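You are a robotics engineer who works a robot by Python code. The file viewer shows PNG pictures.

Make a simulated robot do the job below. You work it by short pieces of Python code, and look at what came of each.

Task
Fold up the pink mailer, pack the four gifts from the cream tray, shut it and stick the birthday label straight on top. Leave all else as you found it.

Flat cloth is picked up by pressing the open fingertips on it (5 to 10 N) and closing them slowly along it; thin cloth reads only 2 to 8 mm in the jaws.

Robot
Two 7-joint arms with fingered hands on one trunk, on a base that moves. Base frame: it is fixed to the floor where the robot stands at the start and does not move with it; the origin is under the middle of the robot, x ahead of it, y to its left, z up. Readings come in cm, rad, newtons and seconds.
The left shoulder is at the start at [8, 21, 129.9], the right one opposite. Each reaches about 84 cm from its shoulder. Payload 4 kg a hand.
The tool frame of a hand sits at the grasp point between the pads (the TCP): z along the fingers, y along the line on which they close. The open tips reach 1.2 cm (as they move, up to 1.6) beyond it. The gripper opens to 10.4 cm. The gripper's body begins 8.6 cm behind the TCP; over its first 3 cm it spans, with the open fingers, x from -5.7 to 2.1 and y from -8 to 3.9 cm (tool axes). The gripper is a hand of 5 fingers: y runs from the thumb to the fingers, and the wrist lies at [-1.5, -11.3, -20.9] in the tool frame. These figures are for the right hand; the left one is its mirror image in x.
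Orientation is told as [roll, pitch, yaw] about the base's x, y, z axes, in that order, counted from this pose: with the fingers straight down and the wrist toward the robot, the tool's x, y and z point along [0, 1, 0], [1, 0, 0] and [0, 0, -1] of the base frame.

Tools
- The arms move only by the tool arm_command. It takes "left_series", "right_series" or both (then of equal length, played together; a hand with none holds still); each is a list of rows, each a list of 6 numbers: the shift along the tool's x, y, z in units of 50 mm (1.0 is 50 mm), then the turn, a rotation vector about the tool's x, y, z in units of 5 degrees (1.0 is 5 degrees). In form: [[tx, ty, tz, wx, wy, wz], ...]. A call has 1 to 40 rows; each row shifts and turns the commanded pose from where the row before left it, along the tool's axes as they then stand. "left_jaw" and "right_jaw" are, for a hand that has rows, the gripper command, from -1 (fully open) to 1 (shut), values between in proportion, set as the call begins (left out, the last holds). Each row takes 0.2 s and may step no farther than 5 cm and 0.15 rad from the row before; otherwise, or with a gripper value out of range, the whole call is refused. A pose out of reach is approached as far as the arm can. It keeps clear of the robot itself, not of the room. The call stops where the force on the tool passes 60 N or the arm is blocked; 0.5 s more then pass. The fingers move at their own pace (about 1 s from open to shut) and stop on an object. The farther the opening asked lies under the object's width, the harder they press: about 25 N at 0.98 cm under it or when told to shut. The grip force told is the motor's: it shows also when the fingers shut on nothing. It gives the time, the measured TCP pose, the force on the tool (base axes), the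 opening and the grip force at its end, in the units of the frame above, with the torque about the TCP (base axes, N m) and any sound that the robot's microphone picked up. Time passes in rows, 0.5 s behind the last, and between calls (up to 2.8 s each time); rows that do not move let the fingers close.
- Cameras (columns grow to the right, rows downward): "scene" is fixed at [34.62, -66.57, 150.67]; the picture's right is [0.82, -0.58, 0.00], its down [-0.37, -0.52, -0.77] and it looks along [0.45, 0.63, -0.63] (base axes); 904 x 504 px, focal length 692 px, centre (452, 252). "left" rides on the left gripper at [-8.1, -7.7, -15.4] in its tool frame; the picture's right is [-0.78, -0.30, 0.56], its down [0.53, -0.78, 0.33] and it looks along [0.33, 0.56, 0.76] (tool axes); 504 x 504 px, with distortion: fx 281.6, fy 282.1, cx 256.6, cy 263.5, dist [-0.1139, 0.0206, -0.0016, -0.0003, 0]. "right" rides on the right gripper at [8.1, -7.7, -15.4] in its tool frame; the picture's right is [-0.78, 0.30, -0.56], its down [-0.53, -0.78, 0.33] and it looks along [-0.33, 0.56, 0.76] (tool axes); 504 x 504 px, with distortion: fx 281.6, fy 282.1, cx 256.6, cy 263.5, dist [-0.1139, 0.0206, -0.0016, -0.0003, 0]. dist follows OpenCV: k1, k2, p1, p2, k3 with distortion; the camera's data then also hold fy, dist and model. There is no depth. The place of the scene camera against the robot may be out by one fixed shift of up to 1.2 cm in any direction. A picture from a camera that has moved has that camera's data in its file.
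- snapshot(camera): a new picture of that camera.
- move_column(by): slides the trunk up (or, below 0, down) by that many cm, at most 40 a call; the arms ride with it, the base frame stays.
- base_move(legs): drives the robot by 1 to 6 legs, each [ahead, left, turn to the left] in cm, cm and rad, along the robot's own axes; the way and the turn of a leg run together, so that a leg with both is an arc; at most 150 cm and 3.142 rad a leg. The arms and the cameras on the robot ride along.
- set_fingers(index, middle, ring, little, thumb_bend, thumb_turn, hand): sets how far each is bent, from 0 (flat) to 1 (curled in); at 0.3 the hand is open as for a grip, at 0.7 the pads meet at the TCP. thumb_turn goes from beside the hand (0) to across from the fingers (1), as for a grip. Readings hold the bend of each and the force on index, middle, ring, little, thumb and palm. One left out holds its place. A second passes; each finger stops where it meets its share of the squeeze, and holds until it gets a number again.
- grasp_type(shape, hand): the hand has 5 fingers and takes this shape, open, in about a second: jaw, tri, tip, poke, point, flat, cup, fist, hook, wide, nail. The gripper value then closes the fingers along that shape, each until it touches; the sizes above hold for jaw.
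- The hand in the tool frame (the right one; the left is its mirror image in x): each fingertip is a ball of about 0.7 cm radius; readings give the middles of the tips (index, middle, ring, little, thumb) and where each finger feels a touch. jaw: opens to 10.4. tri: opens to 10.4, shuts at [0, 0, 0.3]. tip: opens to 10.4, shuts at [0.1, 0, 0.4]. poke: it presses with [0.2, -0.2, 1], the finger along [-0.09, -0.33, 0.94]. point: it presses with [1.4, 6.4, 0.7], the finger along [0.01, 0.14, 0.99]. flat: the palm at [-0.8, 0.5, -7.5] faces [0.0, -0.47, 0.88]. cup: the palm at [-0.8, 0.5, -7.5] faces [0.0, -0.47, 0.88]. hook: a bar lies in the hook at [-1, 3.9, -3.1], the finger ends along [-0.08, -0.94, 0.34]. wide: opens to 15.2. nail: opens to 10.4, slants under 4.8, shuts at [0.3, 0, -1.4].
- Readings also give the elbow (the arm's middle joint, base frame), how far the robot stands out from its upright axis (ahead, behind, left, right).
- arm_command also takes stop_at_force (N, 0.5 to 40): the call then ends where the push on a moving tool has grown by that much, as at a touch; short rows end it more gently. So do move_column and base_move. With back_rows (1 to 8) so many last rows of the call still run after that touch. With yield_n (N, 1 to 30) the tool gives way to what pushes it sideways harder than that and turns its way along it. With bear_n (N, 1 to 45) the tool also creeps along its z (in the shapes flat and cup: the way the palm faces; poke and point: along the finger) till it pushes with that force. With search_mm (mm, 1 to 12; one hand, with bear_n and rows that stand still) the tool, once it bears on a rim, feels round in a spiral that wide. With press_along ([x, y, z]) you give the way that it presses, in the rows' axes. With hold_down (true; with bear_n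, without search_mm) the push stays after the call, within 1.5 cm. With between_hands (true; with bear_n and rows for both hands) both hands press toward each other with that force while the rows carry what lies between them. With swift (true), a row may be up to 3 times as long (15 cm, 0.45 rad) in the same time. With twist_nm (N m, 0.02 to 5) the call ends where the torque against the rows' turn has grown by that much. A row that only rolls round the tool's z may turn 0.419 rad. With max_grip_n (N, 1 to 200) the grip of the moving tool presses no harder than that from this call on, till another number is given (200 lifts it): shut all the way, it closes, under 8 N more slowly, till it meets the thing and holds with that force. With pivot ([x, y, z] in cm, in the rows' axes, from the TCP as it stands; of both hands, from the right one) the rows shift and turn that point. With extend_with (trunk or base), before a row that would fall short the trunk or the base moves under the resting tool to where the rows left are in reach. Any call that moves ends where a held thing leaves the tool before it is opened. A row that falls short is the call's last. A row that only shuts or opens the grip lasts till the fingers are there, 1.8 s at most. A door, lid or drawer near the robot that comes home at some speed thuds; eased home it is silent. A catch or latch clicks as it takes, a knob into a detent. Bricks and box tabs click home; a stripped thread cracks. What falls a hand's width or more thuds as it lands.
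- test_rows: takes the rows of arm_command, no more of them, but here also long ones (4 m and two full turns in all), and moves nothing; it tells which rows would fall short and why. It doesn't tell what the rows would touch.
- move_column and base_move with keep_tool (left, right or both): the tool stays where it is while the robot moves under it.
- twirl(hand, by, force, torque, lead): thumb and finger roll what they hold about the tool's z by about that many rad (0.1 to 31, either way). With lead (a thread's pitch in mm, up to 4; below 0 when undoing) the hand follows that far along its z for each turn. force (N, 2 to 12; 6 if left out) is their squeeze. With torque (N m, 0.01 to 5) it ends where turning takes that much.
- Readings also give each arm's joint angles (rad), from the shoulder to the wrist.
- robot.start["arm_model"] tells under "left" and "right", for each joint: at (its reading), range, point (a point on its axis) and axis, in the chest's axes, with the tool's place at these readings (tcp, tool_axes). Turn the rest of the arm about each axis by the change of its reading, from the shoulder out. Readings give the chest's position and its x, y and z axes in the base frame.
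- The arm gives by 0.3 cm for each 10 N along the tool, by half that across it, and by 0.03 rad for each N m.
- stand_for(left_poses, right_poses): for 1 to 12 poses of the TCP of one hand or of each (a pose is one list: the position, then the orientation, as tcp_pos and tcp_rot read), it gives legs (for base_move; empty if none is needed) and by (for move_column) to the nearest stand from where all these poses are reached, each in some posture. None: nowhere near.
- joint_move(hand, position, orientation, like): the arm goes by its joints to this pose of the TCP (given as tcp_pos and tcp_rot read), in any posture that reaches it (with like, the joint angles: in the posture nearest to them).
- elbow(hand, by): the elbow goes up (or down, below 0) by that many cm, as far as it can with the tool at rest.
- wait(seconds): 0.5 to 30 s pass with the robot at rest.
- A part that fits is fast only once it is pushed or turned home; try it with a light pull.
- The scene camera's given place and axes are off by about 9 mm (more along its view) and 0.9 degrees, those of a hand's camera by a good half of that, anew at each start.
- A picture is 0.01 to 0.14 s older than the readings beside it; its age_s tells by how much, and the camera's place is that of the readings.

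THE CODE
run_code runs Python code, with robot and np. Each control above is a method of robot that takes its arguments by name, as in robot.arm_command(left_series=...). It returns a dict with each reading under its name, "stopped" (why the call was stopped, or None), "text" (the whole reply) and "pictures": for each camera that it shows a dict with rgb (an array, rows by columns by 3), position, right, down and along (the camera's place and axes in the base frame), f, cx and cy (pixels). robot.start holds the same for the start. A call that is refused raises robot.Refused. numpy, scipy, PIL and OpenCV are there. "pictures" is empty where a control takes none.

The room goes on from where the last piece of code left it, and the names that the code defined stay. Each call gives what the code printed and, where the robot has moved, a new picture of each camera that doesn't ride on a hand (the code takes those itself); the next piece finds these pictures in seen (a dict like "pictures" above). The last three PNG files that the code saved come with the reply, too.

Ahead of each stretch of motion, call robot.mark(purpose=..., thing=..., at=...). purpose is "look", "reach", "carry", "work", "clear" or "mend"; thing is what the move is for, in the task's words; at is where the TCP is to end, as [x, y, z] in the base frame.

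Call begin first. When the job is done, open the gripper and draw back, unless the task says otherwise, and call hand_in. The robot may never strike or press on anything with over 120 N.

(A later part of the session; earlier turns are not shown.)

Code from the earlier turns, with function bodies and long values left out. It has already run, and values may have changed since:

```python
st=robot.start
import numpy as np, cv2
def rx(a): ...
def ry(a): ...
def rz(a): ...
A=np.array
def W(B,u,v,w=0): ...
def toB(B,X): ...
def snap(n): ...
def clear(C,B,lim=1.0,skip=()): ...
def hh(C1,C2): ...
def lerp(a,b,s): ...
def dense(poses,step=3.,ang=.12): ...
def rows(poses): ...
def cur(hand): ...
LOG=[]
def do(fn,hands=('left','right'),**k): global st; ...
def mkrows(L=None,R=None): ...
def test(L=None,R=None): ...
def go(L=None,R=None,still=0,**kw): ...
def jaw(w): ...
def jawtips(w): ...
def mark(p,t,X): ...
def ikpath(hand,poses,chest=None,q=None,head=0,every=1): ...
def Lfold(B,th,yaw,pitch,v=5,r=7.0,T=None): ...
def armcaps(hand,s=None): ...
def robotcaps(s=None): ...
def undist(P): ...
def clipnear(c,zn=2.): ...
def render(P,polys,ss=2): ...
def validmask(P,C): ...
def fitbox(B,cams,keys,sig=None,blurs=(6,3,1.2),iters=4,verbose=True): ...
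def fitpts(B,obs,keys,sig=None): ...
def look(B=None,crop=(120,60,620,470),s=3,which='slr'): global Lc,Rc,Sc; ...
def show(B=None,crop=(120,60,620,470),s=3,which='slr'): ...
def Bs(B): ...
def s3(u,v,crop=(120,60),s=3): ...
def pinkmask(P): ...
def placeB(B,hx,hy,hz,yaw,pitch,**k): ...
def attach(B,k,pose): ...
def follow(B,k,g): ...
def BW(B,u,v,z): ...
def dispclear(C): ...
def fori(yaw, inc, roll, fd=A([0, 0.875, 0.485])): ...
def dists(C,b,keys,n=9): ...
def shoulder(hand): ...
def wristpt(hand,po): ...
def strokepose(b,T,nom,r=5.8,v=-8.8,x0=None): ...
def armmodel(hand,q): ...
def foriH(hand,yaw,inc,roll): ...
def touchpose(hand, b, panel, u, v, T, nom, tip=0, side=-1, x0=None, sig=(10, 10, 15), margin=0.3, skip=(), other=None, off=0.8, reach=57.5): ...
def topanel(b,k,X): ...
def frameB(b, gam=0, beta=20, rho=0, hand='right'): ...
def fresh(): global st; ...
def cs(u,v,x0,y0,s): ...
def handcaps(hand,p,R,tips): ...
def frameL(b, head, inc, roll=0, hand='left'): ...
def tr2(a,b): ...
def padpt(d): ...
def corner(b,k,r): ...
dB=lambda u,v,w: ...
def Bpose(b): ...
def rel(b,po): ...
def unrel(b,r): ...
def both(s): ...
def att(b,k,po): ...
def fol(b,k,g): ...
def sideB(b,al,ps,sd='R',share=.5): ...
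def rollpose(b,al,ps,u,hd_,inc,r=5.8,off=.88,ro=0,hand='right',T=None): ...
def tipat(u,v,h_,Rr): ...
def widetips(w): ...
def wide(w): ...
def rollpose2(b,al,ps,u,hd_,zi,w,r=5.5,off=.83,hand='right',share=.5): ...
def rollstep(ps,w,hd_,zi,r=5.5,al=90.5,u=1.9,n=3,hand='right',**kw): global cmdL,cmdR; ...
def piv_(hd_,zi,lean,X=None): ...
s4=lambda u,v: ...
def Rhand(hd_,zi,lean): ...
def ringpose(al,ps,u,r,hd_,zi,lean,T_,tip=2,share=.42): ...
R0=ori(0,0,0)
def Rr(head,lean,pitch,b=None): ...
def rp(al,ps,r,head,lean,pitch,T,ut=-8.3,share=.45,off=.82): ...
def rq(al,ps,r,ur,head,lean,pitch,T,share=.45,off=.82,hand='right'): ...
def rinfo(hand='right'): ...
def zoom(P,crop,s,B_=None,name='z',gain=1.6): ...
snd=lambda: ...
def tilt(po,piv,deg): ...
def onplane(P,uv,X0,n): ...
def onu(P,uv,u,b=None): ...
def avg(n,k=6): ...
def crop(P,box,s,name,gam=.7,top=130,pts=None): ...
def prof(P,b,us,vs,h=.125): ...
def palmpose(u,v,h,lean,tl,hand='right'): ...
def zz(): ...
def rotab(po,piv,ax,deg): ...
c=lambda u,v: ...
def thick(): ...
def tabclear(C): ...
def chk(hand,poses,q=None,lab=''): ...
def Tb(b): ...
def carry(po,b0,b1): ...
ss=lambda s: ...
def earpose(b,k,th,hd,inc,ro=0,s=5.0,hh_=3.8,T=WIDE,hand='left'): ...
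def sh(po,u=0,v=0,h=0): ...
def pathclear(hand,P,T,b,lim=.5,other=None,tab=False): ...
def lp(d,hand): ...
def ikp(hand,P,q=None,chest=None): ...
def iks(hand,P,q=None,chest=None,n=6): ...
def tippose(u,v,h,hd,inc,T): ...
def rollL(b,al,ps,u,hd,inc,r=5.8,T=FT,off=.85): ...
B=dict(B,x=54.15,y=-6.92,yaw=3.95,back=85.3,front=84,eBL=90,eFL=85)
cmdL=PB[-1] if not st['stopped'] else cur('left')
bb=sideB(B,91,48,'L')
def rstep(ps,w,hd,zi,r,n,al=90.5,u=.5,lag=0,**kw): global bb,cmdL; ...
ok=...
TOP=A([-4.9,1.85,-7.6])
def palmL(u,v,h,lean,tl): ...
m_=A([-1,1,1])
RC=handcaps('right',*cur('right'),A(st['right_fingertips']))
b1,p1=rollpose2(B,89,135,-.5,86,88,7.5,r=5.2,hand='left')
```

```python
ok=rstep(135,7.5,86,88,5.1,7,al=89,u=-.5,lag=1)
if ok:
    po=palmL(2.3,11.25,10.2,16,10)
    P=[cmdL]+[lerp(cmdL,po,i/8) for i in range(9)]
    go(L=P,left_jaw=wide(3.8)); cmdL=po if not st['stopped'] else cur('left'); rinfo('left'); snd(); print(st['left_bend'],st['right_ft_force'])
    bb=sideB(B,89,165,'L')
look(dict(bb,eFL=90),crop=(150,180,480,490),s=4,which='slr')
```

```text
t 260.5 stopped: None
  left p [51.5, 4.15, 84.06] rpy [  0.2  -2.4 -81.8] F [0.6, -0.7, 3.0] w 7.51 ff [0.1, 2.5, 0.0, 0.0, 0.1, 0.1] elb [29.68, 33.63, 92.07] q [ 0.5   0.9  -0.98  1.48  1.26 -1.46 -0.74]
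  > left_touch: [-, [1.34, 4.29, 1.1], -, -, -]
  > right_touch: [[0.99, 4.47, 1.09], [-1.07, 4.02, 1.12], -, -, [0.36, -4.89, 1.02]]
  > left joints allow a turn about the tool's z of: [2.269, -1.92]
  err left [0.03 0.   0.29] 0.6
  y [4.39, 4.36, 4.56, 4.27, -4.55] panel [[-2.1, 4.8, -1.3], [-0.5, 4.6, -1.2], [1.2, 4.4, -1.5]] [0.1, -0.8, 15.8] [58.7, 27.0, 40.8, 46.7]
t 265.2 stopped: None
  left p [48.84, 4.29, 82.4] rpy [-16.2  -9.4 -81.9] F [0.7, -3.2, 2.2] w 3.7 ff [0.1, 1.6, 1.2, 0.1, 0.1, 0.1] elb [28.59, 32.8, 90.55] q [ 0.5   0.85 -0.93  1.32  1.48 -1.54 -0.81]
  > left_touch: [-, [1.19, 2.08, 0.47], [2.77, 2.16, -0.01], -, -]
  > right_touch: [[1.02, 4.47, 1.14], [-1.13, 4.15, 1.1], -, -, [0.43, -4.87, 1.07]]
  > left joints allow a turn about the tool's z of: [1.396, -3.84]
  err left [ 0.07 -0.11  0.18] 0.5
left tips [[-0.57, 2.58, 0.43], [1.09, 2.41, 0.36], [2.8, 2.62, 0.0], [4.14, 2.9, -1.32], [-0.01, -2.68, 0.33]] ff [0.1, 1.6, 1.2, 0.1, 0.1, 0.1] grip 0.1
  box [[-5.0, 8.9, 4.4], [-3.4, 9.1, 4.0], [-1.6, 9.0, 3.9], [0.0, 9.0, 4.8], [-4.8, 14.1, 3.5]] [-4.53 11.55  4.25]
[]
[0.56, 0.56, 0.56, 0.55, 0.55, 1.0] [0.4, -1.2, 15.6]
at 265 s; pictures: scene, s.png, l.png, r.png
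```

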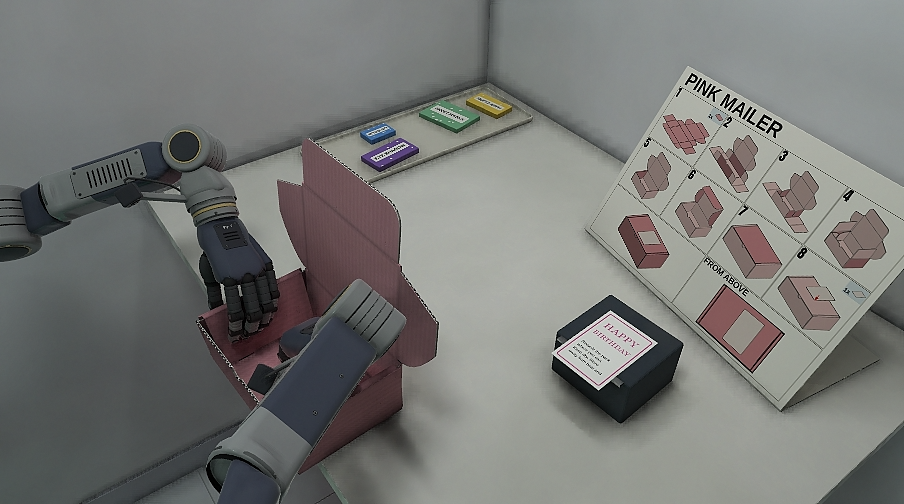

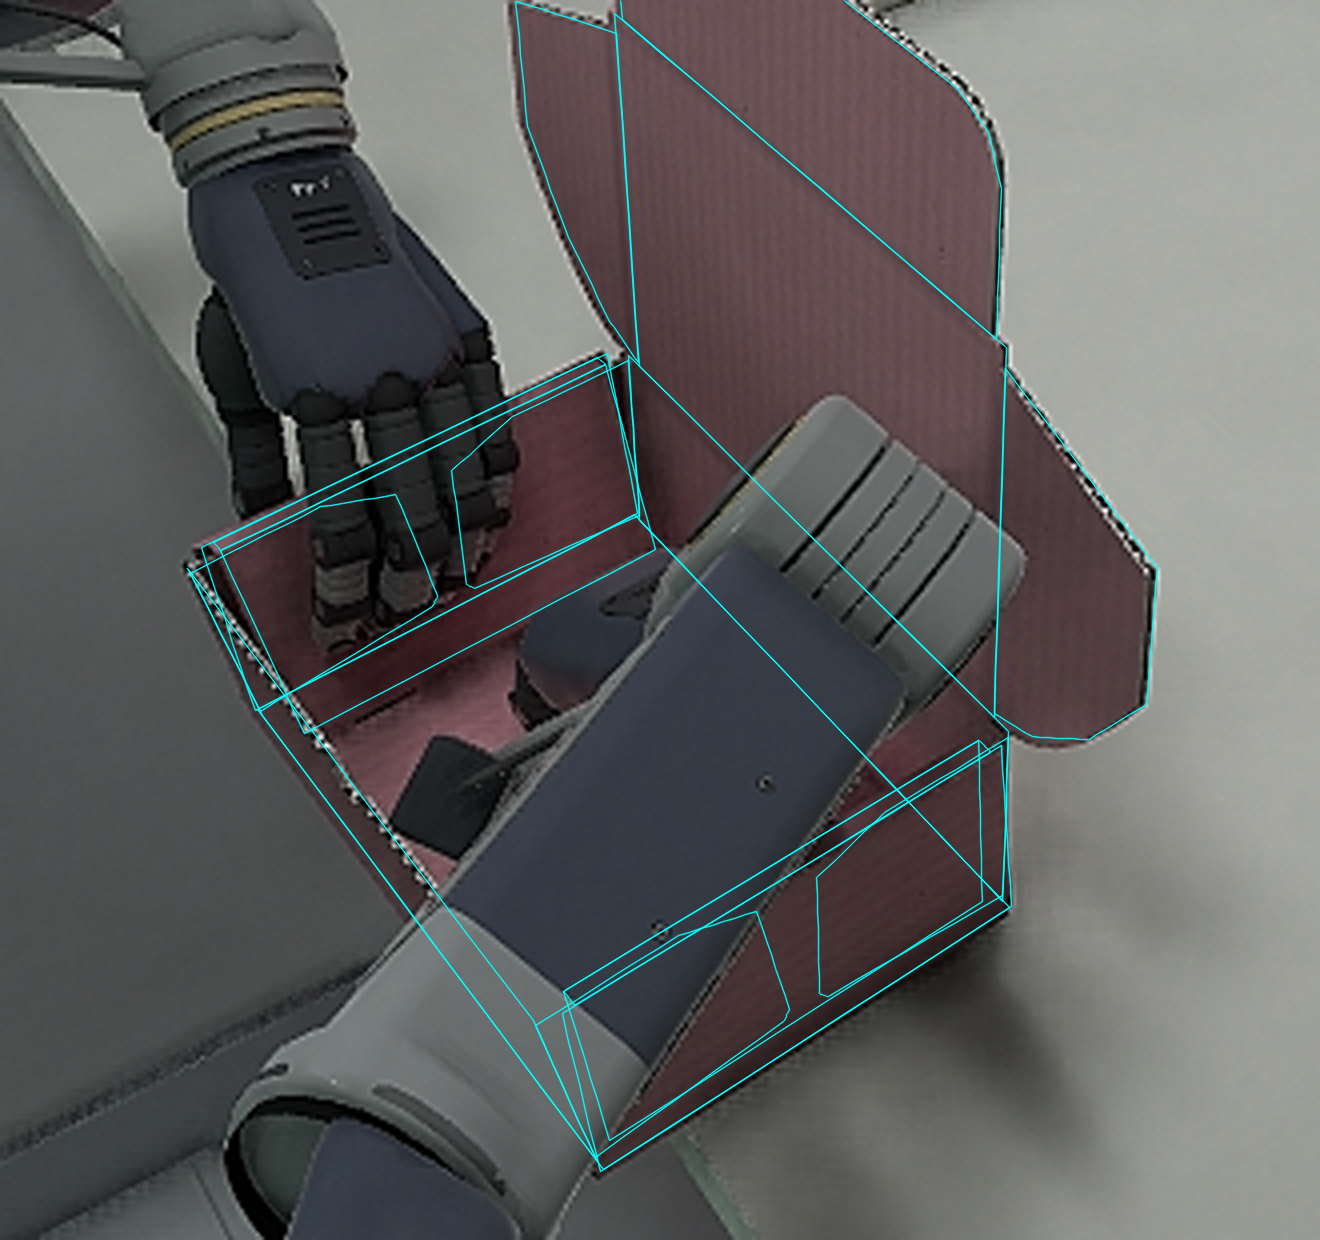

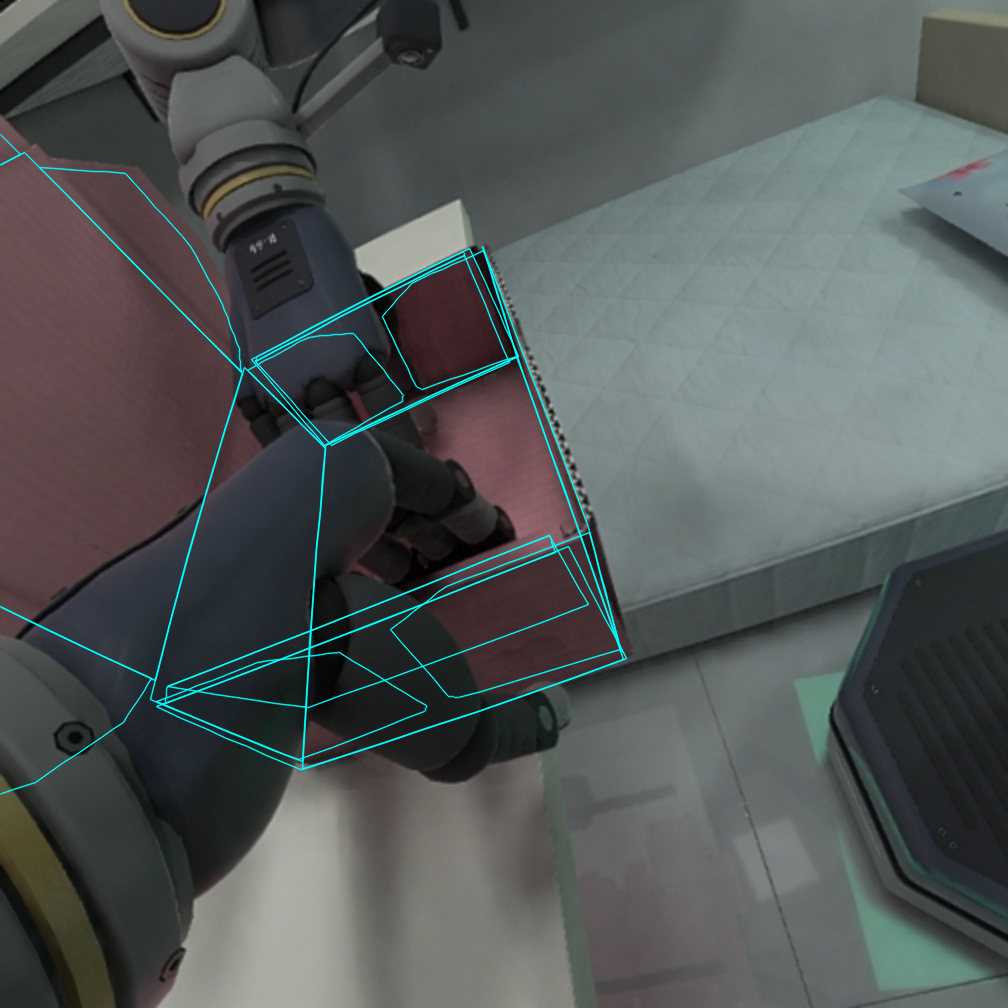

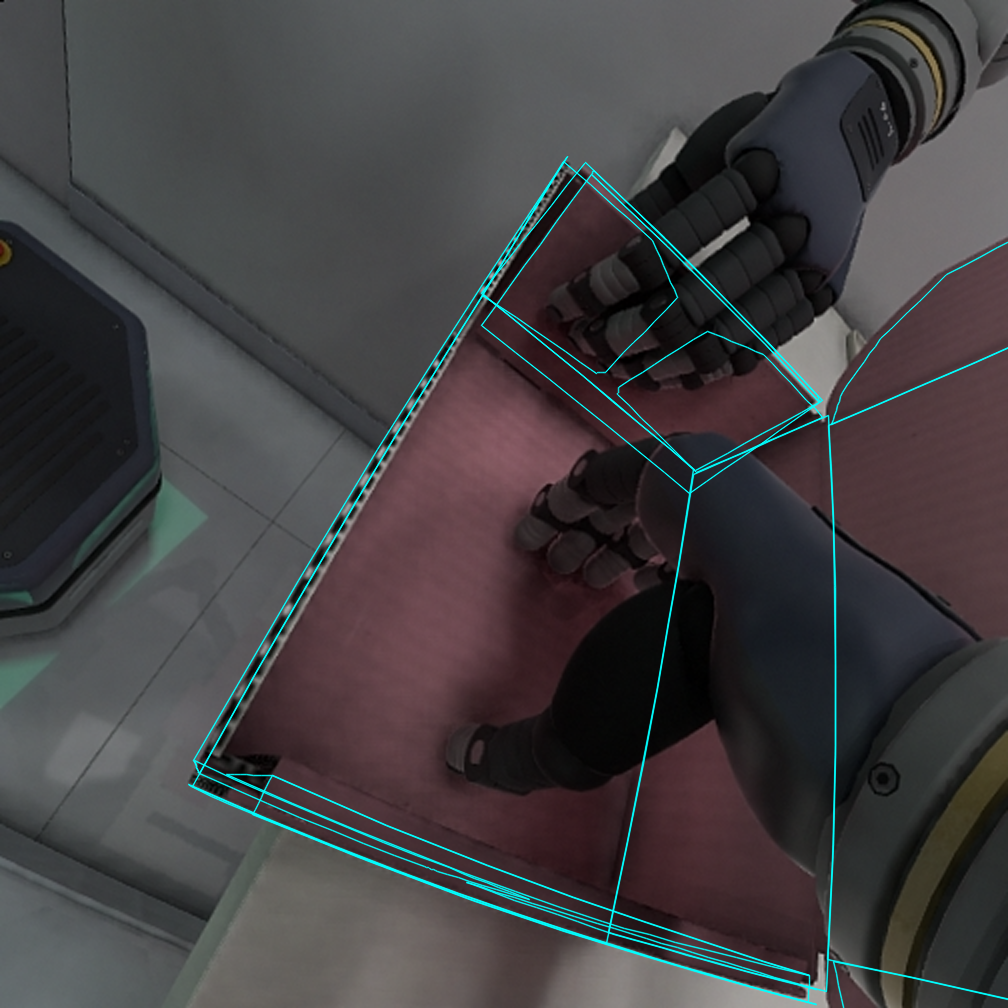

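```python
mark('work','pink mailer left tabs',palmL(2.3,11.25,8.2,16,10)[0])
do('set_fingers',hands=('left',),hand='left',little=.12,index=.62,middle=.62,ring=.62,thumb_bend=.6)
pa=palmL(2.3,11.25,8.5,16,10); pb=palmL(2.3,11.2,6.75,19.5,10)
P=[cmdL,lerp(cmdL,pa,.5),pa]+[lerp(pa,pb,s) for s in (.25,.5,.75,1,1)]
go(L=P,max_grip_n=36); cmdL=pb if not st['stopped'] else cur('left'); rinfo('left'); snd(); print(st['left_bend'],st['left_wrist_torque'],st['right_ft_force'])
def thickL():
    pm,Rm=cur('left'); return [None if t is None else np.round(toB(B,pm+Rm@A(t)),2).tolist() for t in st['left_touch']]
print(thickL())
crop(avg('right',3),(230,70,430,250),6,'r.png',top=110)
```

```text
t 266.5 stopped: None
  left p [48.83, 4.18, 82.44] rpy [-16.2  -9.4 -81.9] F [1.8, -3.9, 2.4] w 2.87 ff [1.3, 1.7, 1.4, 0.0, 0.0, 0.1] elb [28.59, 32.8, 90.55] q [ 0.5   0.85 -0.93  1.32  1.48 -1.54 -0.81]
  > left_mean force: [0.89, -3.08, 2.36]
  > left_touch: [[-0.6, 1.65, 0.48], [1.21, 1.73, 0.58], [2.98, 1.92, 0.27], -, -]
  > right_mean force: [0.56, 0.01, 15.79]
  > right_touch: [[0.96, 4.45, 1.16], [-1.1, 4.1, 1.05], -, -, [0.44, -4.9, 1.14]]
t 268.4 stopped: None
  left p [48.68, 3.79, 80.25] rpy [-18.1 -10.3 -81.9] F [2.1, -9.4, 16.5] w 3.06 ff [3.5, 4.3, 3.6, 4.4, 0.0, 3.7] elb [28.26, 32.21, 89.72] q [ 0.49  0.82 -0.94  1.25  1.49 -1.53 -0.87]
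  > left_touch: [[-0.6, 1.86, 0.56], [1.21, 2.12, 0.57], [2.91, 2.19, 0.21], [4.96, 1.67, -7.56], -]
  > right_touch: [[0.98, 4.58, 1.11], [-1.0, 4.21, 1.1], -, -, [0.45, -4.83, 1.09]]
  > left joints allow a turn about the tool's z of: [1.222, -3.84]
  err left [ 0.27 -0.54  1.05] 2.2
left tips [[-0.74, 2.41, 0.49], [1.15, 2.53, 0.57], [2.89, 2.7, 0.06], [4.83, 6.67, -2.73], [-0.18, -2.05, 0.29]] ff [3.5, 4.3, 3.6, 4.4, 0.0, 3.7] grip 9.5
  box [[-5.4, 8.6, 2.3], [-3.6, 8.5, 1.7], [-1.8, 8.4, 1.6], [1.2, 5.1, 4.4], [-5.1, 13.0, 1.5]] [-4.72 11.06  2.1 ]
[]
[0.56, 0.55, 0.54, 0.16, 0.6, 1.0] [-0.1, -0.62, -0.16] [1.1, 1.1, 14.7]
[[-5.32, 9.12, 2.09], [-3.59, 8.89, 1.57], [-1.85, 8.91, 1.4], [2.37, 10.94, 7.95], None]
at 268 s; pictures: scene, r.png
```

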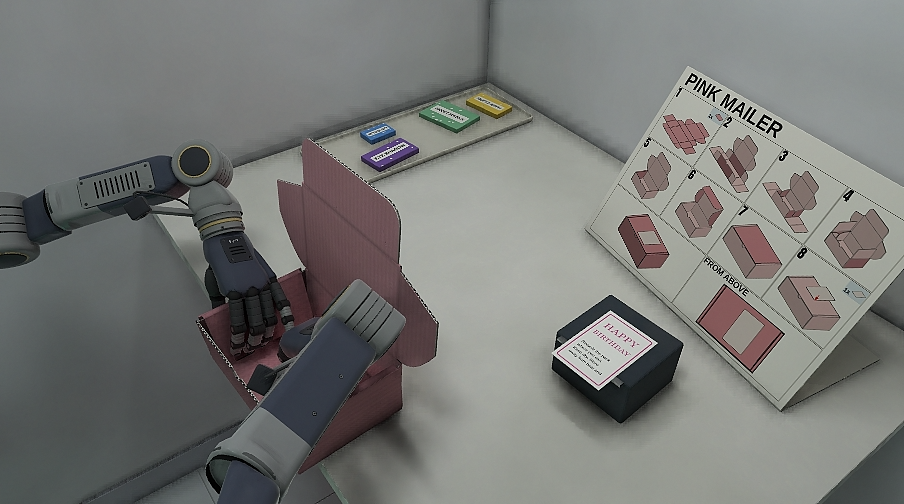

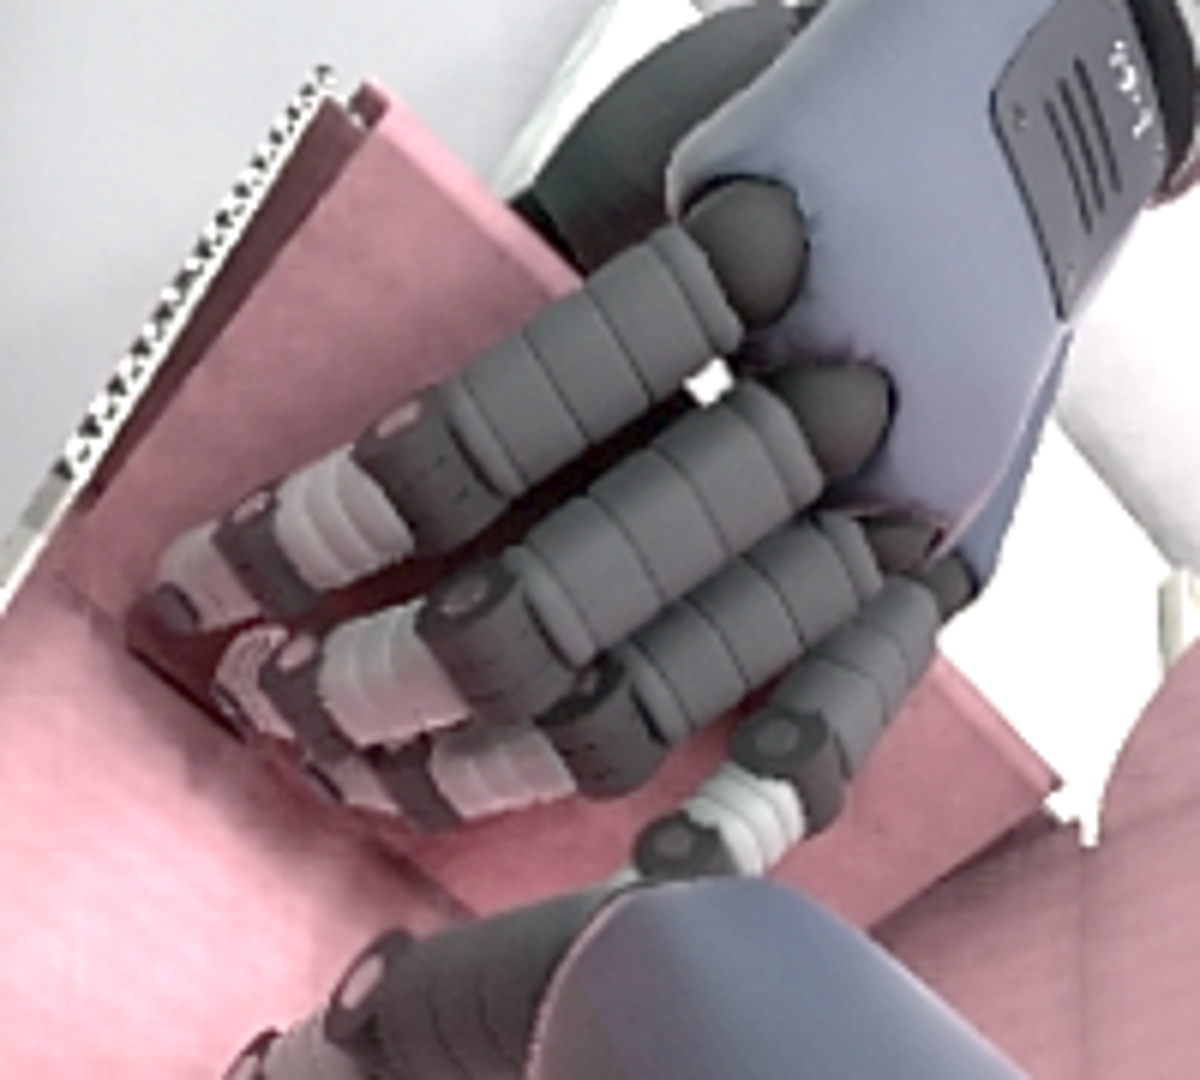

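```python
do('set_fingers',hands=('left',),hand='left',index=.74,middle=.74,ring=.74,thumb_bend=.72)
rinfo('left'); snd(); print(st['left_bend'],st['left_wrist_torque'],st['right_ft_force']); print(thickL())
crop(avg('right',3),(230,70,430,250),6,'r.png',top=110)
```

```text
t 269.7 stopped: None
  left p [48.69, 3.85, 80.16] rpy [-18.4 -10.1 -82.3] F [2.3, -8.8, 17.9] w 2.16 ff [4.4, 6.3, 6.1, 4.2, 6.6, 2.9] elb [28.17, 32.24, 90.12] q [ 0.48  0.82 -0.93  1.24  1.5  -1.54 -0.87]
  > left_mean force: [2.25, -8.91, 18.1]
  > left_touch: [[-0.66, 2.02, 0.7], [1.27, 2.15, 0.73], [2.93, 2.25, 0.31], [4.99, 1.7, -7.54], [-0.15, -0.6, 0.48]]
  > right_mean force: [1.01, 1.1, 15.43]
  > right_touch: [[1.02, 4.61, 1.11], [-0.96, 4.15, 1.04], -, -, [0.34, -4.82, 1.09]]
left tips [[-0.69, 2.41, 0.67], [1.11, 2.53, 0.7], [2.83, 2.65, 0.23], [4.93, 7.08, -3.0], [-0.06, -1.21, 0.39]] ff [4.4, 6.3, 6.1, 4.2, 6.6, 2.9] grip 15.5
  box [[-5.4, 8.6, 2.0], [-3.7, 8.5, 1.5], [-1.9, 8.5, 1.4], [1.4, 4.8, 4.5], [-5.0, 12.2, 1.5]] [-4.71 11.12  2.01]
[]
[0.54, 0.54, 0.54, 0.09, 0.69, 1.0] [-0.13, -0.63, -0.21] [1.2, 1.1, 14.8]
[[-5.41, 9.0, 1.92], [-3.58, 8.88, 1.31], [-1.87, 8.87, 1.2], [2.45, 10.89, 7.79], [-5.03, 11.62, 1.5]]
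at 270 s; pictures: scene, r.png
```

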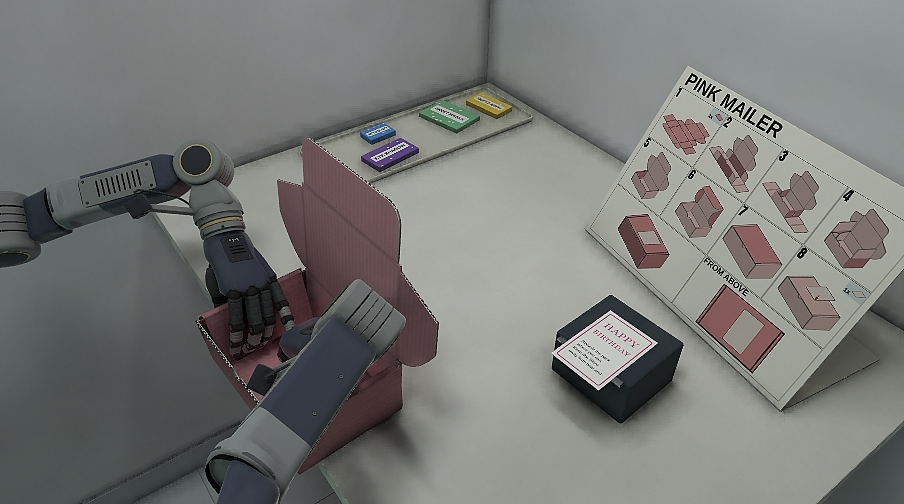

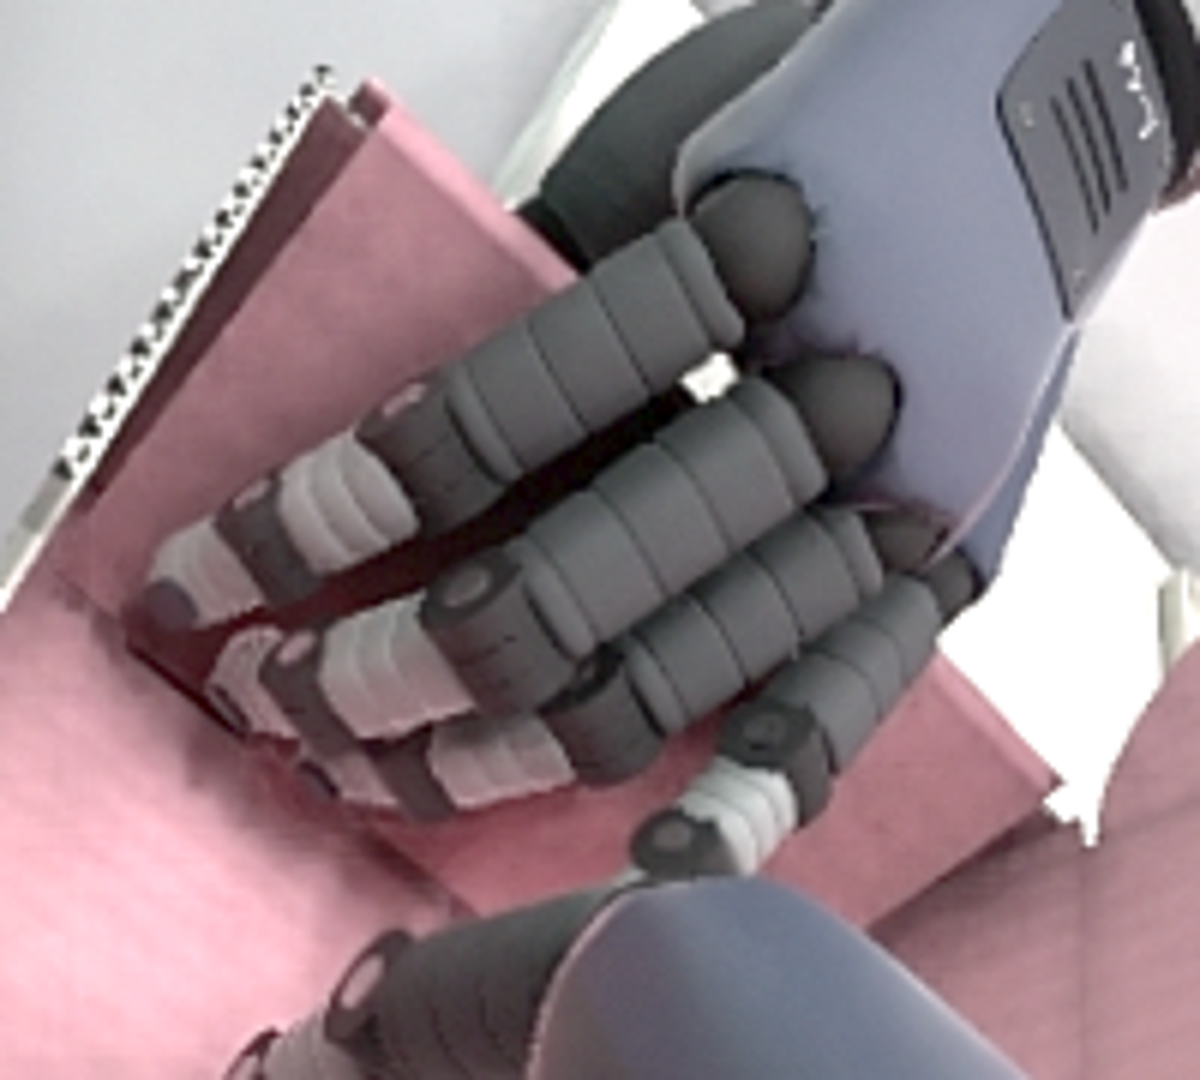

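```python
pc_=palmL(2.3,11.25,8.9,16,10)
P=[lerp(cmdL,pc_,s) for s in (0,.3,.55,.75,.9,1,1,1)]
go(L=P,max_grip_n=16); cmdL=pc_ if not st['stopped'] else cur('left'); rinfo('left'); snd(); print(st['left_bend'],st['left_wrist_torque'],st['right_ft_force']); print(thickL())
crop(avg('right',3),(230,70,430,250),6,'r.png',top=110)
```

```text
t 271.2 stopped: None
  left p [48.86, 4.19, 81.05] rpy [-16.3  -9.2 -82.1] F [-0.1, -7.2, -0.7] w 1.85 ff [2.6, 3.2, 2.9, 0.1, 2.7, 0.1] elb [28.04, 32.37, 89.85] q [ 0.5   0.82 -0.93  1.3   1.47 -1.54 -0.84]
  > left_mean force: [0.04, -5.77, -1.26]
  > left_touch: [[-0.73, 1.28, 0.66], [1.16, 1.41, 0.73], [2.89, 1.66, 0.16], -, [0.69, -0.54, 0.44]]
  > right_mean force: [1.39, 2.07, 14.98]
  > right_touch: [[1.01, 4.64, 1.12], [-1.03, 4.24, 1.1], -, -, [0.36, -4.72, 1.11]]
  > left joints allow a turn about the tool's z of: [1.396, -3.84]
  err left [ 0.09 -0.21  0.13] 0.3
left tips [[-0.62, 1.87, 0.73], [1.19, 1.86, 0.61], [2.82, 2.08, 0.26], [4.84, 6.97, -2.82], [0.72, -1.21, 0.35]] ff [2.6, 3.2, 2.9, 0.1, 2.7, 0.1] grip 5.0
  box [[-5.2, 9.5, 2.7], [-3.4, 9.5, 2.3], [-1.7, 9.4, 2.2], [1.4, 5.2, 5.3], [-4.0, 12.6, 2.2]] [-4.51 11.45  2.9 ]
[]
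[0.58, 0.59, 0.59, 0.13, 0.68, 1.0] [-0.02, 0.04, -0.09] [0.7, 1.8, 15.0]
[[-5.3, 10.06, 2.68], [-3.5, 9.96, 2.11], [-1.67, 9.85, 2.21], None, [-4.0, 11.92, 2.21]]
at 271 s; pictures: scene, r.png
```

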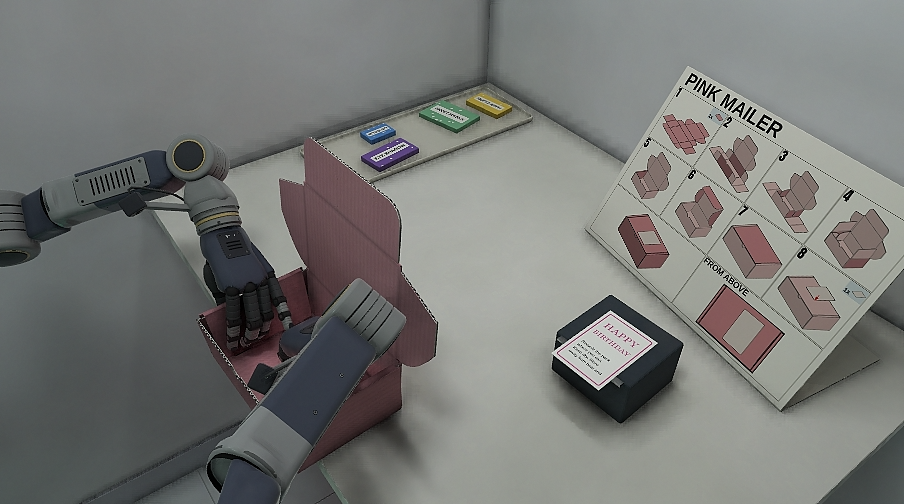

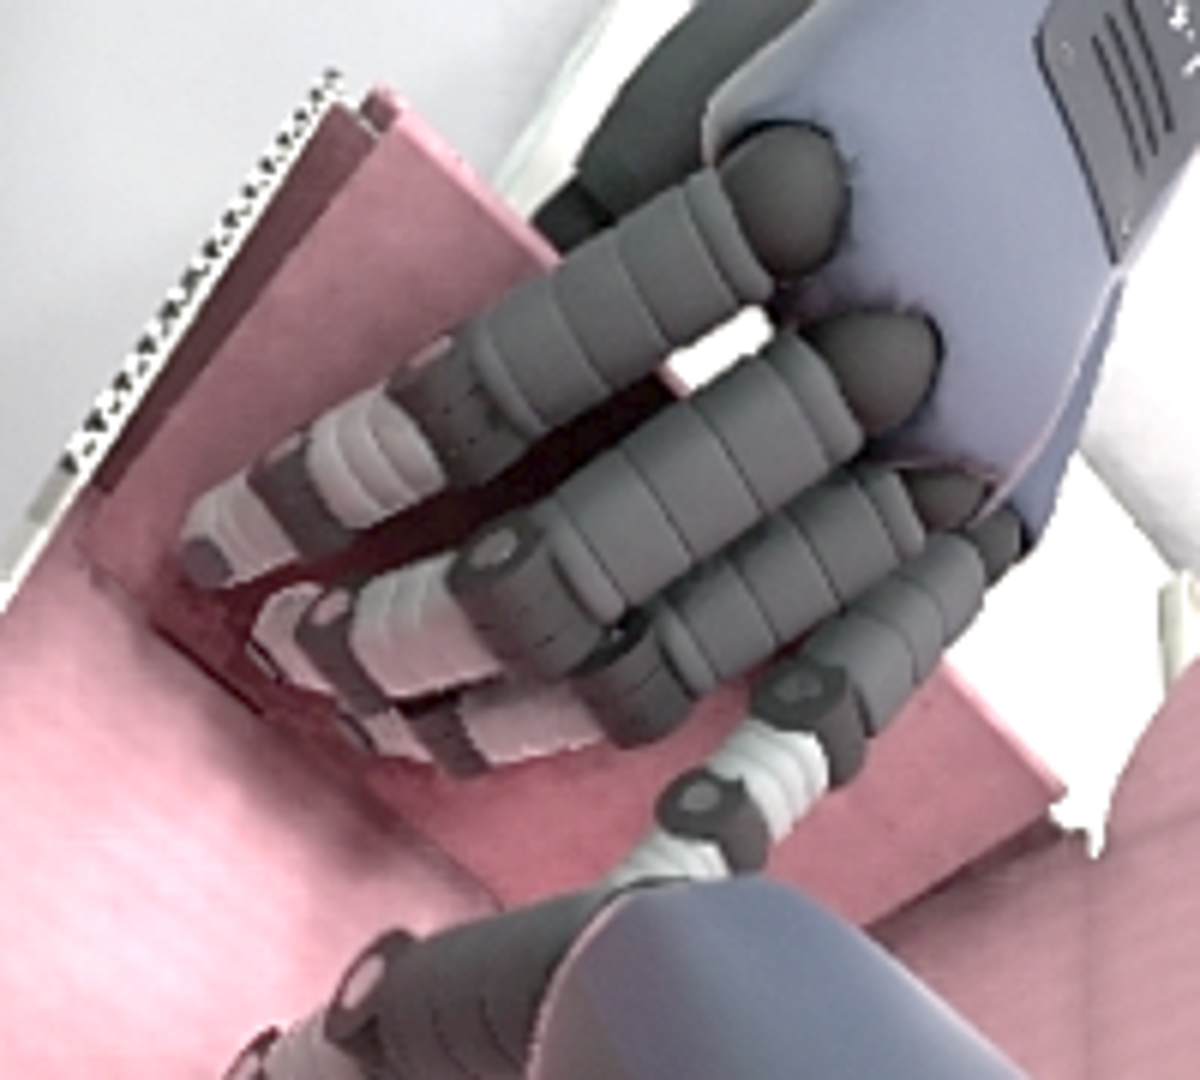

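```python
import inspect
print(st['text'])
print(thickL()); rinfo('left'); rinfo('right')
import dis
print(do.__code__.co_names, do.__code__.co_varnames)
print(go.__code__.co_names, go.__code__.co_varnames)
S=snap('scene'); L=snap('left'); Rr_=snap('right')
crop(S,(200,120,620,480),3,'s.png')
crop(L,(0,0,504,504),2,'l.png')
crop(Rr_,(0,0,504,504),2,'r.png')
```

```text
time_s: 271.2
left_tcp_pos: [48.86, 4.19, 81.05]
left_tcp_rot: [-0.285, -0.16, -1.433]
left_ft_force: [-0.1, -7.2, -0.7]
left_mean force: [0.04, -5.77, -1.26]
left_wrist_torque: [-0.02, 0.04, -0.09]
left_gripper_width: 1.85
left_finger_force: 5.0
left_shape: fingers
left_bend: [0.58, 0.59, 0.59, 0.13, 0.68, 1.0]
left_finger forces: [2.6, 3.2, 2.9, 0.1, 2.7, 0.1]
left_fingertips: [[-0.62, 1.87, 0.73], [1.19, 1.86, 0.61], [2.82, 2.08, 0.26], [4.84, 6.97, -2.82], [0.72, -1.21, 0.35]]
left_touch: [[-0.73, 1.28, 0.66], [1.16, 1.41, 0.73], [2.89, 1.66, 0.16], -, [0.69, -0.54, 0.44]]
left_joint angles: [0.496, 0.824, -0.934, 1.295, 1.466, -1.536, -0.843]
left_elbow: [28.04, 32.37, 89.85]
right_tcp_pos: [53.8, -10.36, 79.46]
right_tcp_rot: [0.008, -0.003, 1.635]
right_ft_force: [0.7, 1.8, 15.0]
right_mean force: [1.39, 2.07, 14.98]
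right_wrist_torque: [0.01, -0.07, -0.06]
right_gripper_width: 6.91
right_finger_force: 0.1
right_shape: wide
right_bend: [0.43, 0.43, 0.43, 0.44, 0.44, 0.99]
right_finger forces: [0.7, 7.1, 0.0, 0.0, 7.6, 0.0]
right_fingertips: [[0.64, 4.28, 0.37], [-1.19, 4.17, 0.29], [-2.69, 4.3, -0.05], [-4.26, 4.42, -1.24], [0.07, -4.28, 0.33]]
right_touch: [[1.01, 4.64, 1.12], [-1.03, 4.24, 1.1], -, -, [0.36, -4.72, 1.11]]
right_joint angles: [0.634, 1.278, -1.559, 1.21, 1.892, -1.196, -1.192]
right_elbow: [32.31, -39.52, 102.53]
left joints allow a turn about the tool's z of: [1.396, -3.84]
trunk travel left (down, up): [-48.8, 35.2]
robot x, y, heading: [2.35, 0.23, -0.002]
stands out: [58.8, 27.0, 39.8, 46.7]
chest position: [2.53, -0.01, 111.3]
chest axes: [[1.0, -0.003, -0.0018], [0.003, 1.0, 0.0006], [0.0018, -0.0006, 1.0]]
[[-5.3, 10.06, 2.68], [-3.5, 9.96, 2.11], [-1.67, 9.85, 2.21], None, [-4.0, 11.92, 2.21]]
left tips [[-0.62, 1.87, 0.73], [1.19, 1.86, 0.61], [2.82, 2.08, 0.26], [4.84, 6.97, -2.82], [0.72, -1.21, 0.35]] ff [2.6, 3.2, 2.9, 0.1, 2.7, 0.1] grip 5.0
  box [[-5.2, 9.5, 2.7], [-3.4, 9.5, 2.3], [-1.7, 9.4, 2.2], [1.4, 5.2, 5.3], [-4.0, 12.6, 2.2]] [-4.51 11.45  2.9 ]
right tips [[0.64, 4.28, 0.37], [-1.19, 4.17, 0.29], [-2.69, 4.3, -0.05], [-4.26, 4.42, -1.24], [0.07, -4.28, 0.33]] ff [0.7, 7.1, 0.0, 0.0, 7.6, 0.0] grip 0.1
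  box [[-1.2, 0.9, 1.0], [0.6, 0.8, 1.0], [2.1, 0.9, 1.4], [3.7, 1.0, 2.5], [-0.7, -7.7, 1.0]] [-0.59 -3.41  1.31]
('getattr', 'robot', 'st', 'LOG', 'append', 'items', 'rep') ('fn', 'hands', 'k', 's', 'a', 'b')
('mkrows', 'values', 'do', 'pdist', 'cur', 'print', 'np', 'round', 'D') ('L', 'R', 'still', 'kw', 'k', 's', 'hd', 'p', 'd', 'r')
at 271 s; pictures: s.png, l.png, r.png
```

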